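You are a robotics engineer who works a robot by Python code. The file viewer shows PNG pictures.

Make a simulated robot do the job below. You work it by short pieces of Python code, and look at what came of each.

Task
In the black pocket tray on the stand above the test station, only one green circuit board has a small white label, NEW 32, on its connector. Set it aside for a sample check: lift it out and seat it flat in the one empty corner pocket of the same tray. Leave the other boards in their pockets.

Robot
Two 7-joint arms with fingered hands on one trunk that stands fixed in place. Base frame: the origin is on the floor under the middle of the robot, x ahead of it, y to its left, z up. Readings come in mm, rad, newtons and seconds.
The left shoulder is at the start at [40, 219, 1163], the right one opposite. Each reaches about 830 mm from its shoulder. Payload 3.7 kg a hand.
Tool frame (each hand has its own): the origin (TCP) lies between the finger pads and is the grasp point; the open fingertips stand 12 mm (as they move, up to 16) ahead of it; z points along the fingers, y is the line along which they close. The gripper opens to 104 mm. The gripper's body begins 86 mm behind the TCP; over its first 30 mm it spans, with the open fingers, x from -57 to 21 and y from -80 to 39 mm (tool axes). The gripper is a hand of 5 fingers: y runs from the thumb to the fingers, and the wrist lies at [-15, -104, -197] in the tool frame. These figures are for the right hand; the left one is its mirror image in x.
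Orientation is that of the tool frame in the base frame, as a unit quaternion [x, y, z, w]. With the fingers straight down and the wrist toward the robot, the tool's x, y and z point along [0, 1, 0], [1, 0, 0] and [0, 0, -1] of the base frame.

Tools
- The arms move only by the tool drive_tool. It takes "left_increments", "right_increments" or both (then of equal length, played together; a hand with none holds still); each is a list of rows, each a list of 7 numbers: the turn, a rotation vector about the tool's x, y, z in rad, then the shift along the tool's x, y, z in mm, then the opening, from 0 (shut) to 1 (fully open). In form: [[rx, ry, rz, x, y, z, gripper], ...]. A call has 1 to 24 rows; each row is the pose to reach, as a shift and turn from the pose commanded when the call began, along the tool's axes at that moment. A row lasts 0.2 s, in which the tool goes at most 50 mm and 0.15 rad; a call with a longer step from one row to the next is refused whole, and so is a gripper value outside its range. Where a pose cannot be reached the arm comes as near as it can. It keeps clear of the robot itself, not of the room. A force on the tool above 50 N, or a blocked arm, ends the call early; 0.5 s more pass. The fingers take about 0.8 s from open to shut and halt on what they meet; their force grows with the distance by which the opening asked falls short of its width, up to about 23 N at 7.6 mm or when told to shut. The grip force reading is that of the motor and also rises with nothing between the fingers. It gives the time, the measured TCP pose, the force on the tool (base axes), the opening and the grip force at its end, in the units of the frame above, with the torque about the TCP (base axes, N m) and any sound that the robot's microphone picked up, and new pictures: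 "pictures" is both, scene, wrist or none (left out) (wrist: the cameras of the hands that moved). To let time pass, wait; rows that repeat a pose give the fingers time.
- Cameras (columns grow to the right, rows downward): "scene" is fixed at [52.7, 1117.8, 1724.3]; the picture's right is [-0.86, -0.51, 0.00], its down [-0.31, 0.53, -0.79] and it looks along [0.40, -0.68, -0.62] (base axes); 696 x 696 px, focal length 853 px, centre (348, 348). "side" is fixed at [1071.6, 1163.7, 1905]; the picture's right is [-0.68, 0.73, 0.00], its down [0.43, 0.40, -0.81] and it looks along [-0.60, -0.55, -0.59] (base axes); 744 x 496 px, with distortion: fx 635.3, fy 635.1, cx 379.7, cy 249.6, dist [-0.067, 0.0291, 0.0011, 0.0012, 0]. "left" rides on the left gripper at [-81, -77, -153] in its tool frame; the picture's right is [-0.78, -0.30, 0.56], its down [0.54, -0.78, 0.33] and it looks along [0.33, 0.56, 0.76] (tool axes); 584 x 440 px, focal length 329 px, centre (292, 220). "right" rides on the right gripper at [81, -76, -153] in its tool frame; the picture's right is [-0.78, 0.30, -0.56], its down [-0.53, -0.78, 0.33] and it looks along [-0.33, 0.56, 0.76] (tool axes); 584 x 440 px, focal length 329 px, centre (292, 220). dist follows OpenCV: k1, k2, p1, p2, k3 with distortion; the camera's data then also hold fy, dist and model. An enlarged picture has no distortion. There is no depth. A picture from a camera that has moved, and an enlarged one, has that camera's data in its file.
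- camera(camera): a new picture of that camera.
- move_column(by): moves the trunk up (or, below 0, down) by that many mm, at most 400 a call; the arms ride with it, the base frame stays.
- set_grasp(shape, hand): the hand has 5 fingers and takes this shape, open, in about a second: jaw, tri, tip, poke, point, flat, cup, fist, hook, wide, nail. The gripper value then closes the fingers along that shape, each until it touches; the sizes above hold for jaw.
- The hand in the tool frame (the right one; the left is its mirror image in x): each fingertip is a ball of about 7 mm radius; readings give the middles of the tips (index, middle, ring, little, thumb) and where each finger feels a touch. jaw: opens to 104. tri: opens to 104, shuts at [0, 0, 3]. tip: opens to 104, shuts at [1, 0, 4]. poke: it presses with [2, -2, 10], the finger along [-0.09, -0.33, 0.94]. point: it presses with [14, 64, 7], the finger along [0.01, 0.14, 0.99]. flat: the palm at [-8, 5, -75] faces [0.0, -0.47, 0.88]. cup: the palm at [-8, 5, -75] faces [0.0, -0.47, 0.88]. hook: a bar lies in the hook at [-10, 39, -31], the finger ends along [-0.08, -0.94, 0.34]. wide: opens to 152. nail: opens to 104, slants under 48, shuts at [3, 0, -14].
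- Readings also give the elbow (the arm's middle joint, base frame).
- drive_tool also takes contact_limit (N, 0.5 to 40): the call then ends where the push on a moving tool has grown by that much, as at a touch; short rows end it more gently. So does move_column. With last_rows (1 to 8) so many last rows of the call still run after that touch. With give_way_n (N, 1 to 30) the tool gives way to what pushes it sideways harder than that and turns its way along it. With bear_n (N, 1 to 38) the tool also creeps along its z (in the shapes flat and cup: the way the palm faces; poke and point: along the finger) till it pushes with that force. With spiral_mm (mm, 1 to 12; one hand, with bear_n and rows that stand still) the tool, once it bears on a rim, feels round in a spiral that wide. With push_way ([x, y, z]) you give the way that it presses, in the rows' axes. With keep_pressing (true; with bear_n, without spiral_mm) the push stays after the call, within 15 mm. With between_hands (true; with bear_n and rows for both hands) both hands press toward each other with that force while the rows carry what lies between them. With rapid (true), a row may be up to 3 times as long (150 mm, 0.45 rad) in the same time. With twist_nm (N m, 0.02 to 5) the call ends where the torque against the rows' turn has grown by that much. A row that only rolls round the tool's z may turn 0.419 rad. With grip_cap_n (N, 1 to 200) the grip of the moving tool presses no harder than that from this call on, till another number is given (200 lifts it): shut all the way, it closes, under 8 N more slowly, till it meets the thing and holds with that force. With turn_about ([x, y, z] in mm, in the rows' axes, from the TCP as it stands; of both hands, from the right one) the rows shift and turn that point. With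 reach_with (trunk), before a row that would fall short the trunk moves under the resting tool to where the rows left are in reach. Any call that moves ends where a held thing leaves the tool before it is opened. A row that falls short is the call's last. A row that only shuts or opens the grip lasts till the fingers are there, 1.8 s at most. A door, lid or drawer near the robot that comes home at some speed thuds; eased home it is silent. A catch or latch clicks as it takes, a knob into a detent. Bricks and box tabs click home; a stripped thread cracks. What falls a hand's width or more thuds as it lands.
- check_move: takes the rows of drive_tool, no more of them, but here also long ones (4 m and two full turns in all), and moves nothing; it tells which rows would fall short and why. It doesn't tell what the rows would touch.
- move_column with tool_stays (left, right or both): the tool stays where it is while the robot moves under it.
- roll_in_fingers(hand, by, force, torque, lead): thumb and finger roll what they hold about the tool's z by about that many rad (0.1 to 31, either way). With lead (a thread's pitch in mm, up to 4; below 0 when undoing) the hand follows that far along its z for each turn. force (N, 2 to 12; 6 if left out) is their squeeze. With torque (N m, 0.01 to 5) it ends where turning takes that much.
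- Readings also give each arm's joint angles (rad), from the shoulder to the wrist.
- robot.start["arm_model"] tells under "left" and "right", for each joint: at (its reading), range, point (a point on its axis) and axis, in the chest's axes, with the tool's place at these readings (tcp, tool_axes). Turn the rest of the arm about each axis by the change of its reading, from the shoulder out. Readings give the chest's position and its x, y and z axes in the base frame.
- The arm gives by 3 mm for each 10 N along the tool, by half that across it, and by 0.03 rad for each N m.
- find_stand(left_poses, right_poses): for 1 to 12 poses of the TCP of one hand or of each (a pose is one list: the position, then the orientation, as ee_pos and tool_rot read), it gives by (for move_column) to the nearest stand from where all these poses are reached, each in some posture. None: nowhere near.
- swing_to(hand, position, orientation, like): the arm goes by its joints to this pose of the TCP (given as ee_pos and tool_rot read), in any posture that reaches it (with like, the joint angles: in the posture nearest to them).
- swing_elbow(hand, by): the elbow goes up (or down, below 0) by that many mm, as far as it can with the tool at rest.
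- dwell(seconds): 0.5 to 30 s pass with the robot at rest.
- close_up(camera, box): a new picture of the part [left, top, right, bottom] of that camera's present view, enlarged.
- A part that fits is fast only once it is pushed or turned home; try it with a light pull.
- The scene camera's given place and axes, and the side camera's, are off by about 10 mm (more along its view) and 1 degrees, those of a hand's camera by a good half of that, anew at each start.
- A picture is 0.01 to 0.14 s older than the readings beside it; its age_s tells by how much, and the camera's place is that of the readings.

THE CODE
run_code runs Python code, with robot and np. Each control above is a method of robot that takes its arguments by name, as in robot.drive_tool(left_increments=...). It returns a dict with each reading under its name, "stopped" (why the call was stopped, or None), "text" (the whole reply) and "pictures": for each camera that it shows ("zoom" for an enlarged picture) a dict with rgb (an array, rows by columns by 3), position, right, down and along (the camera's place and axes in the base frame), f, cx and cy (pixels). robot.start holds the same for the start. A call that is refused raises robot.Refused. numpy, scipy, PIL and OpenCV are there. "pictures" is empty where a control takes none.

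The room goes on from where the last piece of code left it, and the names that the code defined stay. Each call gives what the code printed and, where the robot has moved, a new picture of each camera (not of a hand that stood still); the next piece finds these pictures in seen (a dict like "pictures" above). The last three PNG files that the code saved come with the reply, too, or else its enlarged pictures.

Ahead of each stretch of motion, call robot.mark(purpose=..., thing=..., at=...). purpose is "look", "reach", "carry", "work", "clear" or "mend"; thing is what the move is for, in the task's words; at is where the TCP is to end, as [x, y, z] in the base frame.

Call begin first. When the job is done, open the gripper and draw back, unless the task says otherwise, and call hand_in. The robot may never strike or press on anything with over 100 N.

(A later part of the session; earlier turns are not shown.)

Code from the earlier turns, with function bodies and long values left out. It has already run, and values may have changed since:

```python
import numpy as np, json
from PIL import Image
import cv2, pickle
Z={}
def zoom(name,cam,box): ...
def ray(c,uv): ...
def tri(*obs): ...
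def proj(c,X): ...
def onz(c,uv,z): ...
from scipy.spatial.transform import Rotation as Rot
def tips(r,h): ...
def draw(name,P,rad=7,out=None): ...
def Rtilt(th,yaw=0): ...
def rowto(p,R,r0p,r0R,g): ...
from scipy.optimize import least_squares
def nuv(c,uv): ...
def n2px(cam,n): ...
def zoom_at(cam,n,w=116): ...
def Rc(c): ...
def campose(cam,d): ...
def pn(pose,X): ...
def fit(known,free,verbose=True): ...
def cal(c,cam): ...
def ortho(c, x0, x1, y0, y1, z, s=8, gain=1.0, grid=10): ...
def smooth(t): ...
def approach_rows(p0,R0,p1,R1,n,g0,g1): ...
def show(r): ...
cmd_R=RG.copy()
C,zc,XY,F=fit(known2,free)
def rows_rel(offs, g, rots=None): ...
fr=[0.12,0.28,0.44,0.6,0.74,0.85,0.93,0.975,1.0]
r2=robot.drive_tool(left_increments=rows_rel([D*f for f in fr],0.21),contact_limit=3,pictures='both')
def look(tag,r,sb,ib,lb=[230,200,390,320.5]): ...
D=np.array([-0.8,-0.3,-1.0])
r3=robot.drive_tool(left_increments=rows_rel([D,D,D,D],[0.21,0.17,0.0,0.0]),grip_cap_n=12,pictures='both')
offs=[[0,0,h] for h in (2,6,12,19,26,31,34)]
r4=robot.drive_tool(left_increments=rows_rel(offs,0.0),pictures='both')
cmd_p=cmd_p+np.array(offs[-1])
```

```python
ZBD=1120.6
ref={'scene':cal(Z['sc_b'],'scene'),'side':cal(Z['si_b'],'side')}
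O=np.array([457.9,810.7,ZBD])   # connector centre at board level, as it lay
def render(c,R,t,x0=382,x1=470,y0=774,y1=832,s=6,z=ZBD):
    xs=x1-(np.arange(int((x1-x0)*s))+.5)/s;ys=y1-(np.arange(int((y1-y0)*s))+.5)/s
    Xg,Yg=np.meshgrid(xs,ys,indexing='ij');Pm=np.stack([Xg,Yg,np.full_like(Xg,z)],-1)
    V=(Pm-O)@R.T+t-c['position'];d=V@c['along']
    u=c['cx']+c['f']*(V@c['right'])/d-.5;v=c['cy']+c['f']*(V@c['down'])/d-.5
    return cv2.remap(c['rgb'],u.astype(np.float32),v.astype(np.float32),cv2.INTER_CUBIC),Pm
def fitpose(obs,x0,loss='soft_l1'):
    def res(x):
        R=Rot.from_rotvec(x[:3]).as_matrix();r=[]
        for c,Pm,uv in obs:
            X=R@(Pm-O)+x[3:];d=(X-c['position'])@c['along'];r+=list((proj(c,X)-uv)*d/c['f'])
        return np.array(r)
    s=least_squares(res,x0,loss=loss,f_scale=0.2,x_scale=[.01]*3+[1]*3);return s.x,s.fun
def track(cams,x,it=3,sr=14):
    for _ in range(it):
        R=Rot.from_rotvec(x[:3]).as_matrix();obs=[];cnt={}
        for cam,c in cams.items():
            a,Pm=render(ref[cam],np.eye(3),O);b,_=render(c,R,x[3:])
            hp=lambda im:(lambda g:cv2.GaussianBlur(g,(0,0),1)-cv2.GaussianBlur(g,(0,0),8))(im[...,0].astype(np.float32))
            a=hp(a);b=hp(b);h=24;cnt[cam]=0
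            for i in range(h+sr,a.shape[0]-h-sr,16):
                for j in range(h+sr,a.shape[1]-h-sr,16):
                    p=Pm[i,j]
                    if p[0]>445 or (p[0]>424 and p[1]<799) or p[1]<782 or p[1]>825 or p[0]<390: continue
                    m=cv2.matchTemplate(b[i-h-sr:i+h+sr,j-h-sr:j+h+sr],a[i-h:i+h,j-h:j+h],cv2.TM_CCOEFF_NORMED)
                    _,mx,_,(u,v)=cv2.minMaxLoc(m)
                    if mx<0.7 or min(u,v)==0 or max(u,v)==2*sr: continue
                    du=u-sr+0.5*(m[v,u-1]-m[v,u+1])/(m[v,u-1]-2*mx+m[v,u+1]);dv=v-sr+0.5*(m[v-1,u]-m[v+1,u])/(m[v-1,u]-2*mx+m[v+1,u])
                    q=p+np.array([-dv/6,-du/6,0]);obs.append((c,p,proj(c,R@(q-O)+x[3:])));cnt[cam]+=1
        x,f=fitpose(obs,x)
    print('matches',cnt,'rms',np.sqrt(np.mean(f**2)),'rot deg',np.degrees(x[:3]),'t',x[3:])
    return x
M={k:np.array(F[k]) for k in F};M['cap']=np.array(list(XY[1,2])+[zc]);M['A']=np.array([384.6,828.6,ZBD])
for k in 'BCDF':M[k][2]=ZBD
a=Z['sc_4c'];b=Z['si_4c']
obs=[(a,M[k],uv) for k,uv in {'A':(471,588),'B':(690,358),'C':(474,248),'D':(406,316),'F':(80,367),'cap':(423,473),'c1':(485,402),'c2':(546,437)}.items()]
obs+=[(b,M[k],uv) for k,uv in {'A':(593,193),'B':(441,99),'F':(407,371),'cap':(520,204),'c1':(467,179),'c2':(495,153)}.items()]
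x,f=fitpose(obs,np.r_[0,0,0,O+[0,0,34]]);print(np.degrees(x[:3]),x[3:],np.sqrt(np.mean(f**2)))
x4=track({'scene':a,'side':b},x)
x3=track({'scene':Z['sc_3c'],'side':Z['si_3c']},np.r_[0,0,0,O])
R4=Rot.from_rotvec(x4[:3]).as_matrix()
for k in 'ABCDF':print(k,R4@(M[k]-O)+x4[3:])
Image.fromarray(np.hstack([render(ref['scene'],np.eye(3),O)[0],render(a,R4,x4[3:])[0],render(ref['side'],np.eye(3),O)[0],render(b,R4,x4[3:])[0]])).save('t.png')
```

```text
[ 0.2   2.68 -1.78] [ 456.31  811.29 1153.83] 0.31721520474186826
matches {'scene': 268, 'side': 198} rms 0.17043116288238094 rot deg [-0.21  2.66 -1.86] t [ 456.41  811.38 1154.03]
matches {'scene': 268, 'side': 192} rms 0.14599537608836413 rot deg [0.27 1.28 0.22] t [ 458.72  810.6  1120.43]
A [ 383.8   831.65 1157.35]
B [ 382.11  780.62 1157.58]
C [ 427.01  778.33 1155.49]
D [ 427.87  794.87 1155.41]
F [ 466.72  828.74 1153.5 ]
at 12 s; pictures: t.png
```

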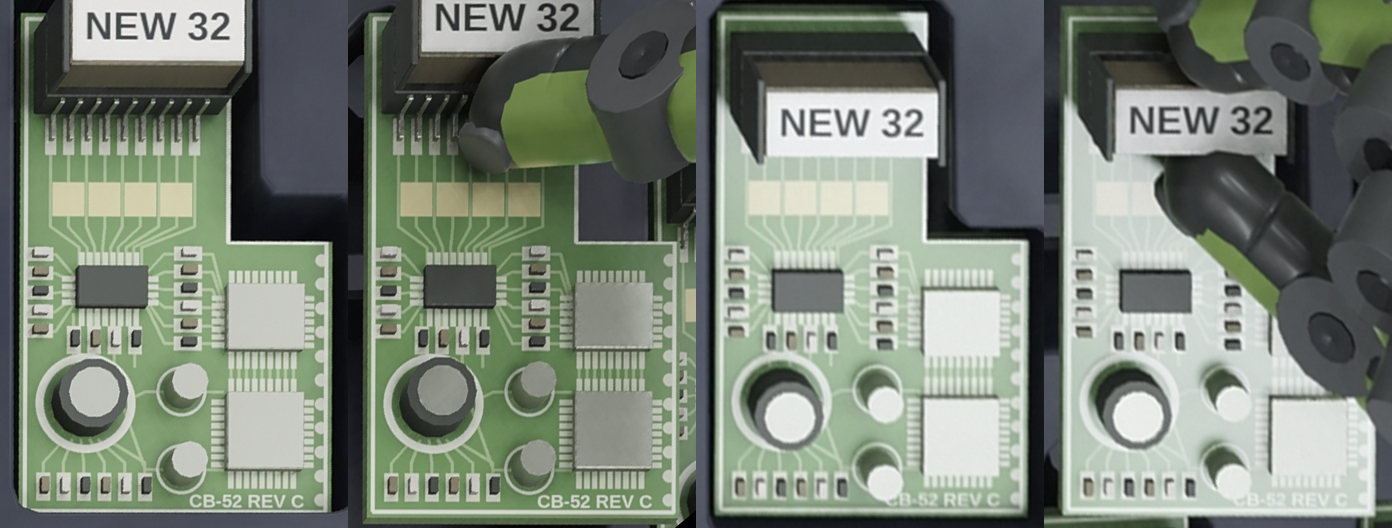

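```python
TGT=np.array([339.4,679.7,ZBD])
ph=np.array(r4['left_ee_pos'])
goal=TGT+[0,0,12]+R4.T@(ph-x4[3:])
D=goal-ph;rv=-x4[:3];print(goal,D)
n=15;offs=[];rots=[]
for i in range(1,n+1):
    s=smooth(min(1,i/12.5));sz=smooth(min(1,max(0,(i-9.5)/(n-9.5))))
    offs.append([D[0]*s,D[1]*s,D[2]*sz]);rots.append(rv*s)
rows=rows_rel(offs,0.0,rots);print(np.array(offs))
c=robot.check_move(left_increments=rows);print(c['text'])
if c['text'].startswith('every row is in reach'):
    r5=robot.drive_tool(left_increments=rows,pictures='both')
    cmd_p=cmd_p+D;cmd_R=Rot.from_rotvec(rv).as_matrix()@cmd_R
    show(r5)
    look('5',r5,[270,440,420,590],[395,265,519,347.7],[230,200,470,380.8])
```

```text
[ 338.9   675.87 1143.74] [-117.4  -131.73  -21.46]
[[  -2.13   -2.39   -0.  ]
 [  -8.05   -9.04   -0.  ]
 [ -17.04  -19.12   -0.  ]
 [ -28.37  -31.83   -0.  ]
 [ -41.33  -46.37   -0.  ]
 [ -55.18  -61.91   -0.  ]
 [ -69.22  -77.66   -0.  ]
 [ -82.71  -92.8    -0.  ]
 [ -94.94 -106.53   -0.  ]
 [-105.19 -118.03   -0.5 ]
 [-112.73 -126.49   -3.92]
 [-116.85 -131.11   -9.27]
 [-117.4  -131.73  -15.01]
 [-117.4  -131.73  -19.59]
 [-117.4  -131.73  -21.46]]
every row is in reach
left fingertips at the last pose, as now bent (base frame): [[352.0, 677.0, 1141.0], [338.0, 642.0, 1193.0], [335.0, 650.0, 1210.0], [332.0, 655.0, 1222.0], [329.0, 677.0, 1142.0]]
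None t 16.2 pos [340.6, 675.4, 1145.5] rot [0.642, 0.677, 0.265, -0.245] F [0.0, -0.6, 0.6] T [0.02, 0.02, 0.01] open 11.8 grip 11.7
 tips [-2.0, 11.6, 2.6] [0.4, -12.6, 2.4] base [[352.3, 676.1, 1142.7], [328.0, 676.9, 1143.4]] q [0.883, 2.051, -0.733, 1.827, 1.234, -0.953, -0.094] elbow [-55.6, 508.6, 1256.8] chest [0.7, 2.4, 1159.7]
 rot err deg [ 0.28 -2.53  2.07]
  left_touch [[-2.3, 6.8, 3.0], None, None, None, [-1.2, -7.2, 2.9]]
at 16 s; pictures: scene, left, side, sc_5.png, si_5.png, l_5.png
```

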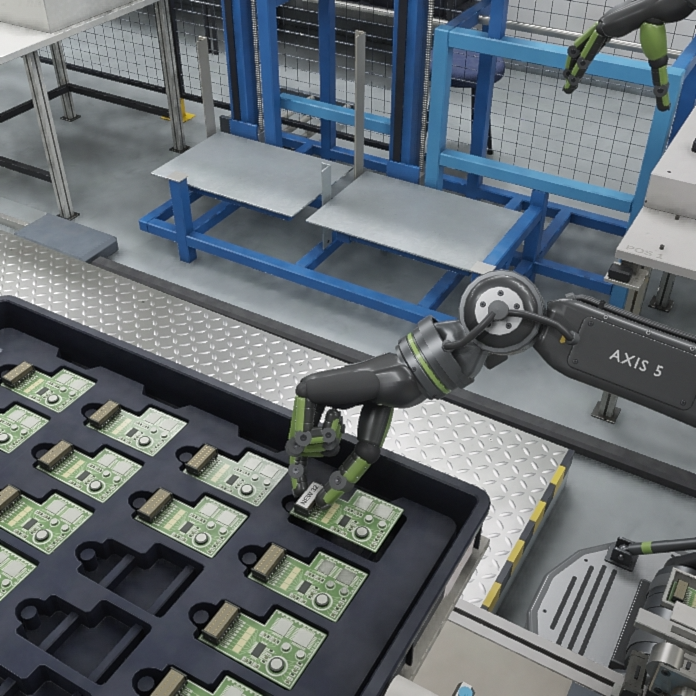

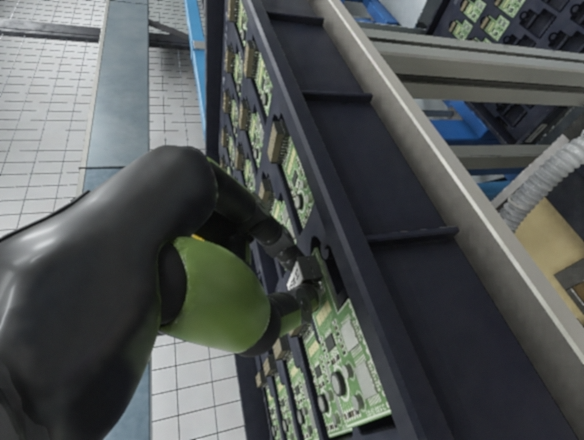

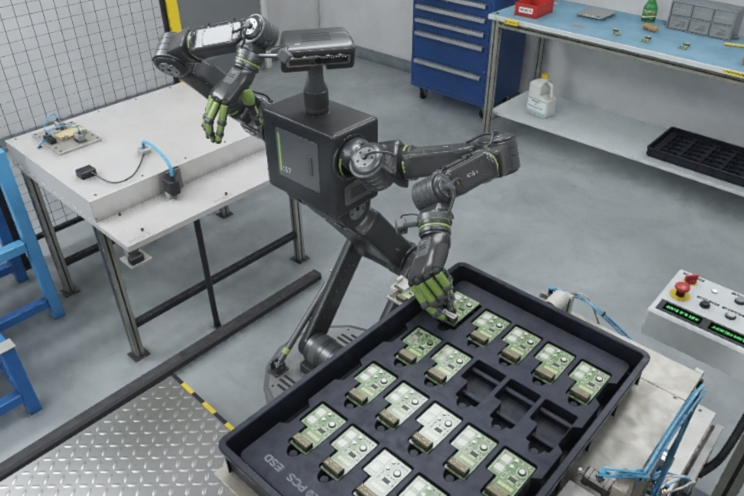

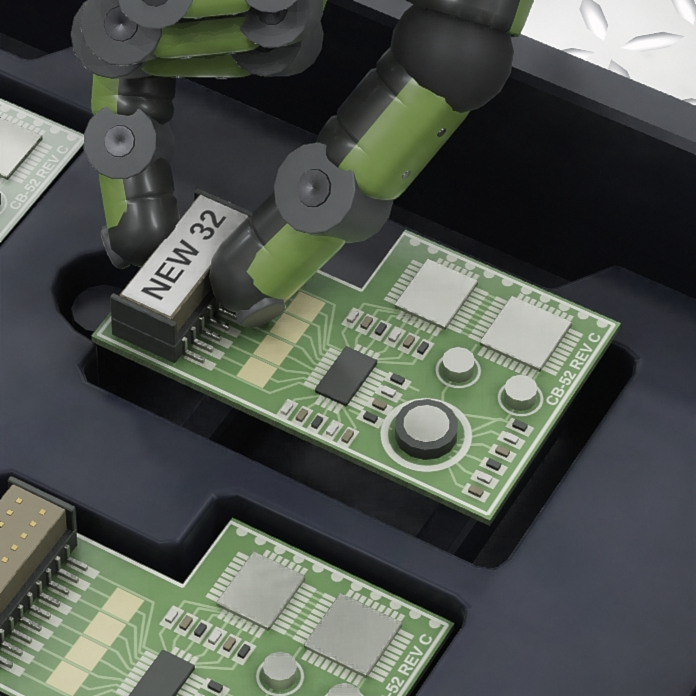

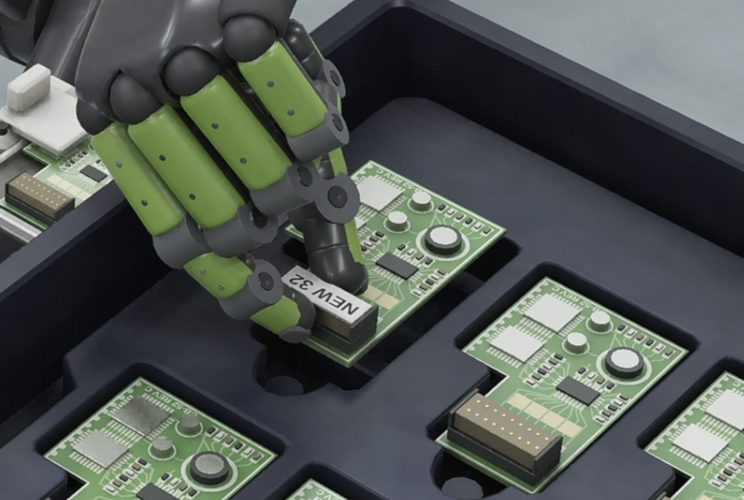

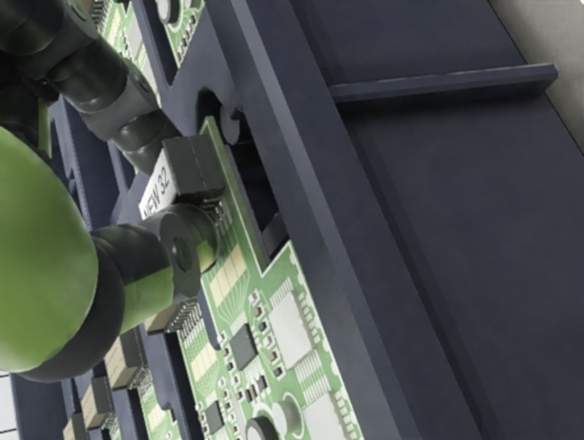

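```python
x5=track({'scene':Z['sc_5c'],'side':Z['si_5c']},np.r_[0,0,0,TGT+[1.5,-0.4,13.5]],it=4,sr=18)
R5=Rot.from_rotvec(x5[:3]).as_matrix()
for k in 'ABCDF':print(k,R5@(M[k]-O)+x5[3:])
M['E']=np.array([468.0,793.3,ZBD])
def outline(im,R,t,x1,y1,s,col):
    P=np.array([R@(M[k]-O)+t for k in 'ABCDEF'])
    cv2.polylines(im,[np.column_stack([(y1-P[:,1])*s*16,(x1-P[:,0])*s*16]).astype(np.int32)],True,col,1,cv2.LINE_AA,4)
ims=[]
for n,cam in(('sc_p','scene'),('si_p','side')):
    im=ortho(cal(Z[n],cam),255,375,634,709,1124.6,7,1.8)
    outline(im,R5,x5[3:],375,709,7,(255,80,80));outline(im,np.eye(3),TGT,375,709,7,(80,255,80));ims.append(im)
Image.fromarray(np.hstack(ims)).save('o2.png')
```

```text
matches {'scene': 279, 'side': 220} rms 0.2843298318439944 rot deg [-0.25 -0.57  0.95] t [ 341.16  678.87 1132.87]
A [ 267.58  695.55 1132.07]
B [ 268.39  644.5  1132.29]
C [ 313.39  644.42 1132.74]
D [ 313.44  660.98 1132.67]
F [ 350.63  696.72 1132.89]
at 16 s; pictures: o2.png
```

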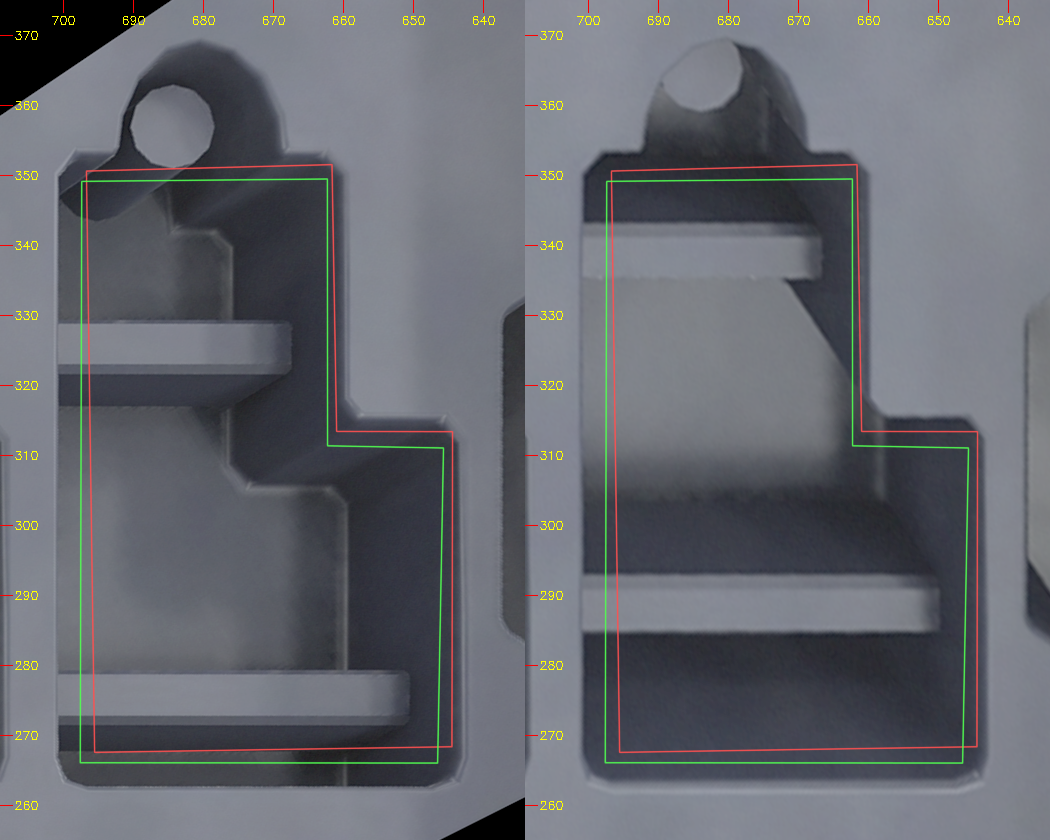

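```python
for k,(u,v) in {'A':((489,517),(505,231)),'B':((620,323),(370,160)),'F':((93,337),(349,365))}.items():
    print(k,tri((Z['sc_5c'],u),(Z['si_5c'],v)))
TGT=np.array([339.5,680.0,ZBD])
ph=np.array(r5['left_ee_pos'])
goal=TGT+[0,0,-0.3]+R5.T@(ph-x5[3:]);D=goal-ph;rv=-x5[:3];print(D)
sx=[0.4,0.85,1,1,1,1,1,1];sz=[0.1,0.24,0.4,0.58,0.75,0.88,0.96,1]
r6=robot.drive_tool(left_increments=rows_rel([[D[0]*a,D[1]*a,D[2]*b] for a,b in zip(sx,sz)],0.0,[rv*a for a in sx]),contact_limit=2.5,pictures='both')
cmd_p=cmd_p+D;cmd_R=Rot.from_rotvec(rv).as_matrix()@cmd_R
show(r6)
look('6',r6,[270,445,420,595],[395,265,519,347.7],[230,200,470,380.8])
x6=track({'scene':Z['sc_6c'],'side':Z['si_6c']},np.r_[0,0,0,TGT],it=4,sr=18)
R6=Rot.from_rotvec(x6[:3]).as_matrix()
for k in 'ABCDF':print(k,R6@(M[k]-O)+x6[3:])
```

```text
A (array([ 267.52,  695.24, 1131.49]), [np.float64(0.2652152085466991), np.float64(0.26521520854674313)])
B (array([ 267.81,  643.57, 1131.86]), [np.float64(0.058482113948596766), np.float64(0.05848211394856606)])
F (array([ 350.73,  696.65, 1132.36]), [np.float64(0.10721267382300173), np.float64(0.1072126738227555)])
[ -1.6    1.09 -12.58]
None t 18.3 pos [337.6, 675.9, 1132.0] rot [0.647, 0.67, 0.268, -0.245] F [-0.2, -0.5, 1.8] T [0.0, 0.03, 0.0] open 11.8 grip 11.6
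 tips [-2.0, 11.6, 2.6] [0.4, -12.6, 2.4] base [[349.3, 676.4, 1129.2], [325.0, 677.6, 1130.0]] q [0.897, 2.063, -0.791, 1.847, 1.218, -0.908, -0.089] elbow [-58.3, 503.5, 1257.2] chest [0.7, 2.1, 1159.7]
 rot err deg [ 0.56 -2.41  1.07]
  left_touch [[-1.6, 7.2, 3.1], None, None, None, [-1.0, -7.7, 3.4]]
matches {'scene': 276, 'side': 225} rms 0.2886240729411356 rot deg [0.03 0.12 0.24] t [ 339.06  679.56 1120.44]
A [ 265.69  697.16 1120.61]
B [ 265.86  646.11 1120.58]
C [ 310.86  645.46 1120.49]
D [ 311.11  662.02 1120.49]
F [ 348.75  697.29 1120.43]
at 18 s; pictures: scene, left, side, sc_6.png, si_6.png, l_6.png
```

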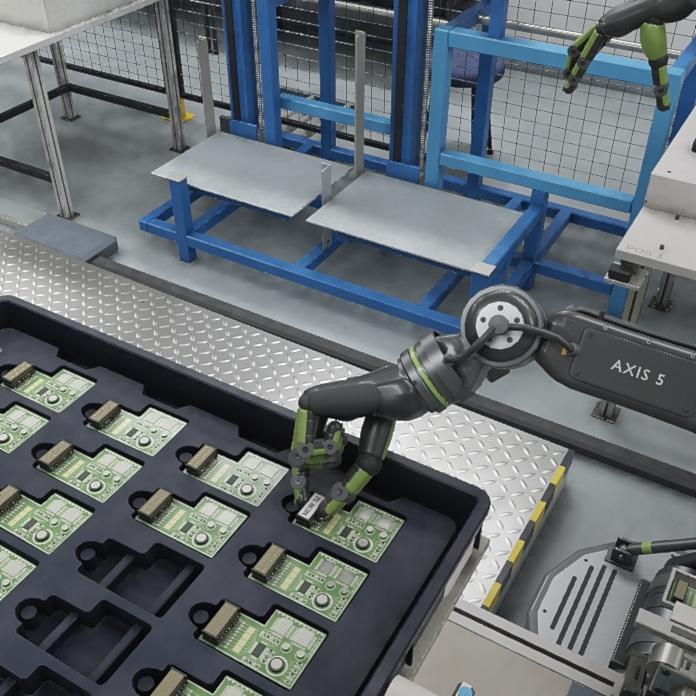

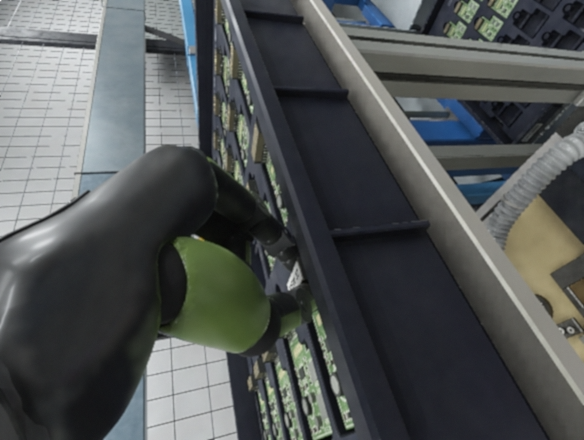

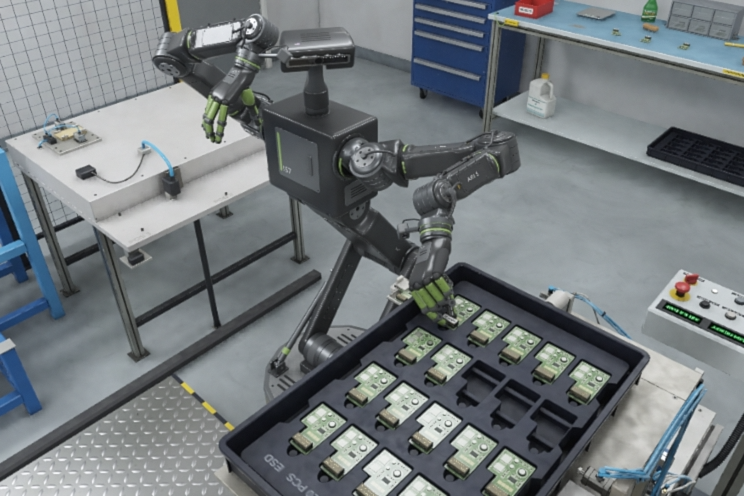

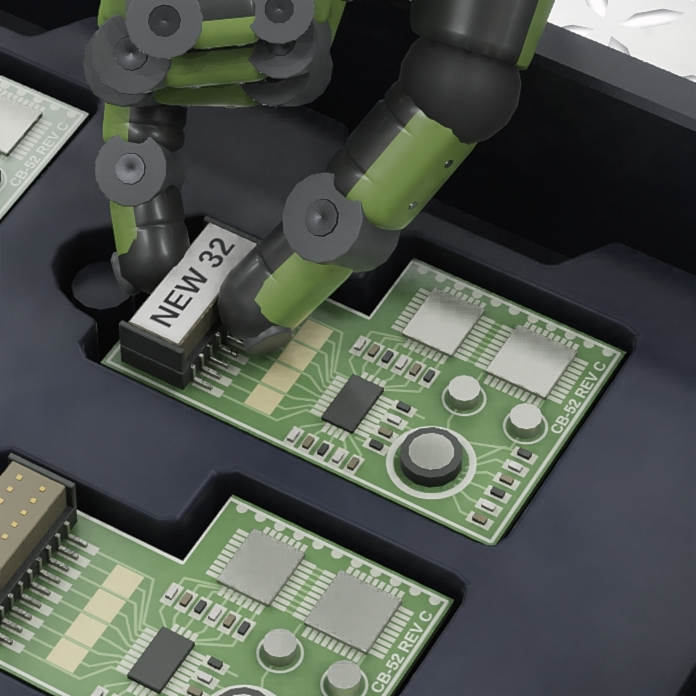

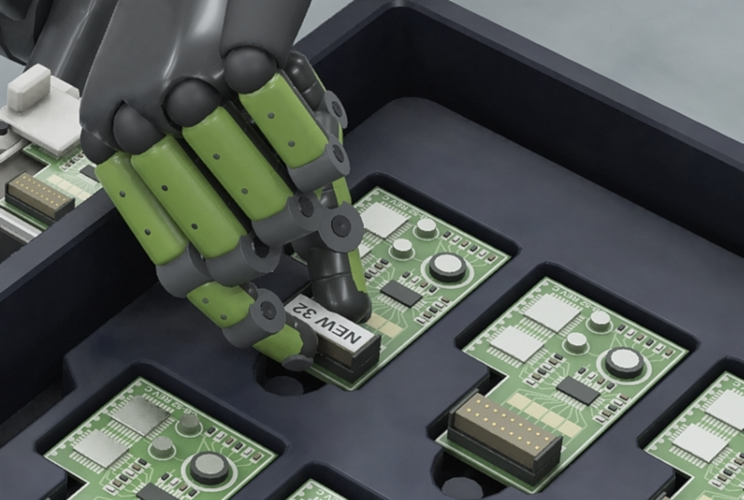

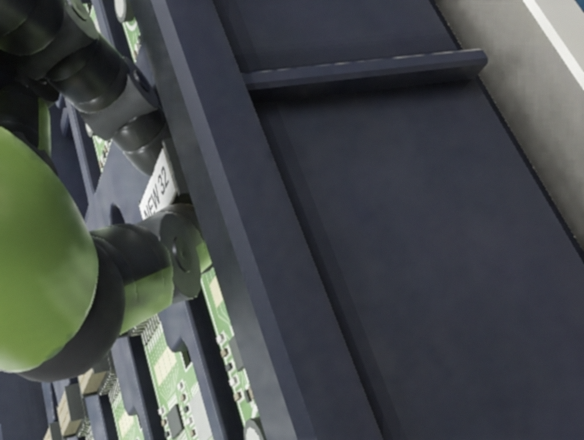

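```python
END=np.array([-45,-115,140.])
robot.mark(purpose='clear',thing='NEW 32 board in the corner pocket',at=[float(v) for v in np.array(r6['left_ee_pos'])+END])
offs=[[0,0,0],[0,0,0],[0.5,0,3],[1,0,10],[1,0,22],[0,-2,39],[-3,-10,60],[-10,-26,82],[-19,-48,102],[-29,-73,119],[-38,-95,131],[-43,-110,138],list(END)]
g=[0.23,0.23,0.23,0.23,0.23,0.3,0.45,0.62,0.8,0.93,1,1,1]
rows=rows_rel(offs,g)
c=robot.check_move(left_increments=rows);print(c['text'])
if c['text'].startswith('every row is in reach'):
    r7=robot.drive_tool(left_increments=rows,pictures='both')
    cmd_p=cmd_p+END
    show(r7)
    look('7',r7,[270,445,420,595],[395,265,519,347.7],[230,200,470,380.8])
    x7=track({'scene':Z['sc_7c'],'side':Z['si_7c']},np.r_[0,0,0,TGT],it=4,sr=18)
    R7=Rot.from_rotvec(x7[:3]).as_matrix()
    for k in 'ABCDF':print(k,R7@(M[k]-O)+x7[3:])
    zoom('si_end','side',[215,255,660,496])
```

```text
every row is in reach
left fingertips at the last pose, as now bent (base frame): [[305.0, 562.0, 1269.0], [291.0, 528.0, 1321.0], [288.0, 535.0, 1337.0], [285.0, 541.0, 1349.0], [282.0, 563.0, 1270.0]]
None t 21.9 pos [294.6, 561.5, 1272.1] rot [0.647, 0.67, 0.268, -0.245] F [0.2, 0.4, 0.5] T [-0.01, -0.01, -0.04] open 103.7 grip 0.2
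 tips [-0.6, 58.2, 1.9] [0.0, -60.4, 2.2] base [[352.8, 563.4, 1272.7], [234.3, 561.9, 1267.9]] q [0.794, 2.208, -0.213, 1.972, 1.522, -1.326, -0.07] elbow [-76.5, 476.3, 1302.7] chest [-0.1, 2.2, 1159.2]
 rot err deg [ 0.56 -2.41  1.07]
matches {'scene': 295, 'side': 284} rms 0.25910459068594077 rot deg [0.06 0.16 0.75] t [ 337.36  679.75 1120.42]
A [ 263.83  696.69 1120.64]
B [ 264.46  645.64 1120.58]
C [ 309.47  645.4  1120.46]
D [ 309.57  661.96 1120.48]
F [ 346.88  697.57 1120.41]
si_end {'position': array([1071.6, 1163.7, 1905. ]), 'right': array([-0.68,  0.73,  0.  ]), 'down': array([ 0.43,  0.4 , -0.81]), 'along': array([-0.6 , -0.55, -0.59]), 'f': 1045.0, 'cx': 274.7, 'cy': 62.8, 'age_s': 0.039, 'rgb': (500, 744, 3)}
at 22 s; pictures: scene, left, side, si_7.png, l_7.png, si_end.png
```

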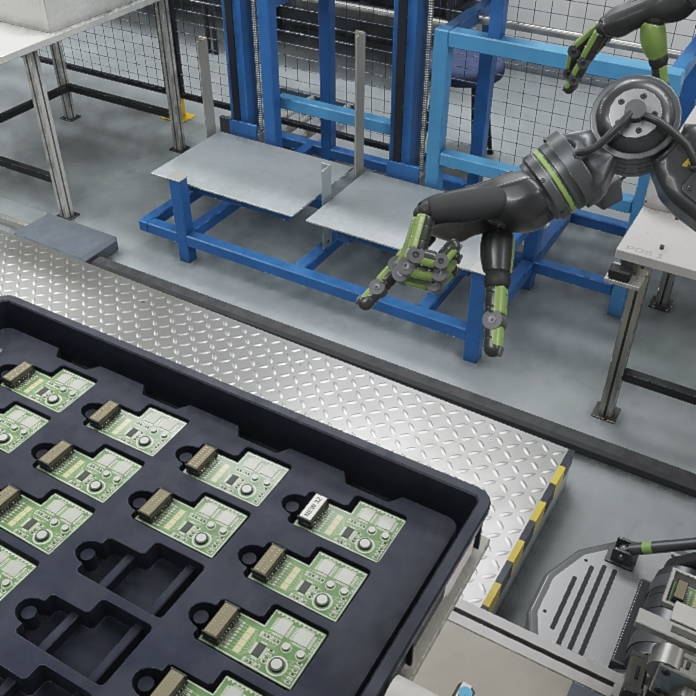

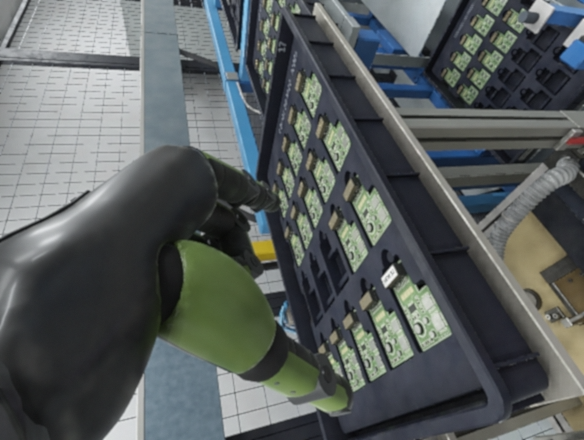

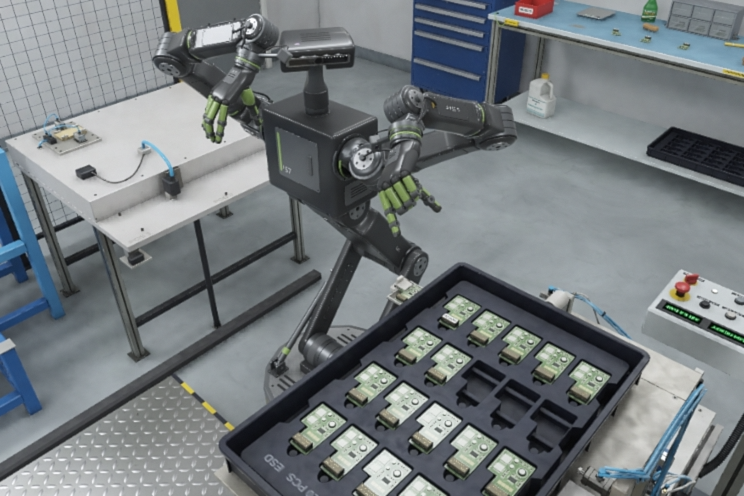

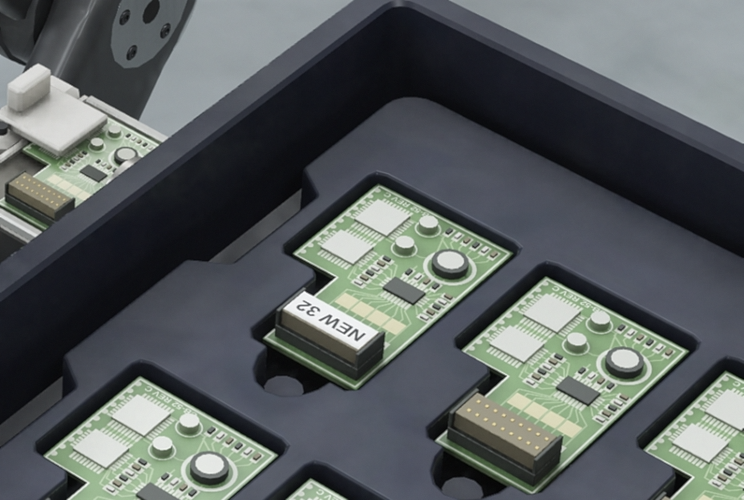

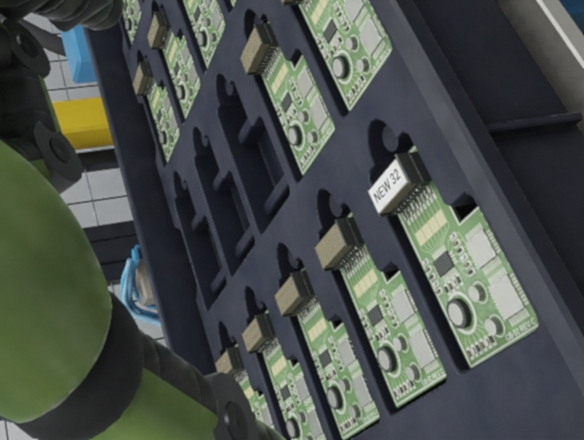

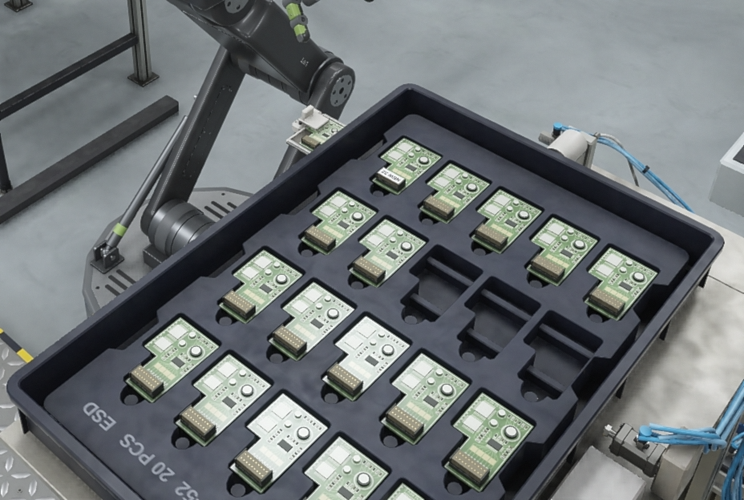

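Request:
hand_in()

```text
Handed in.
```

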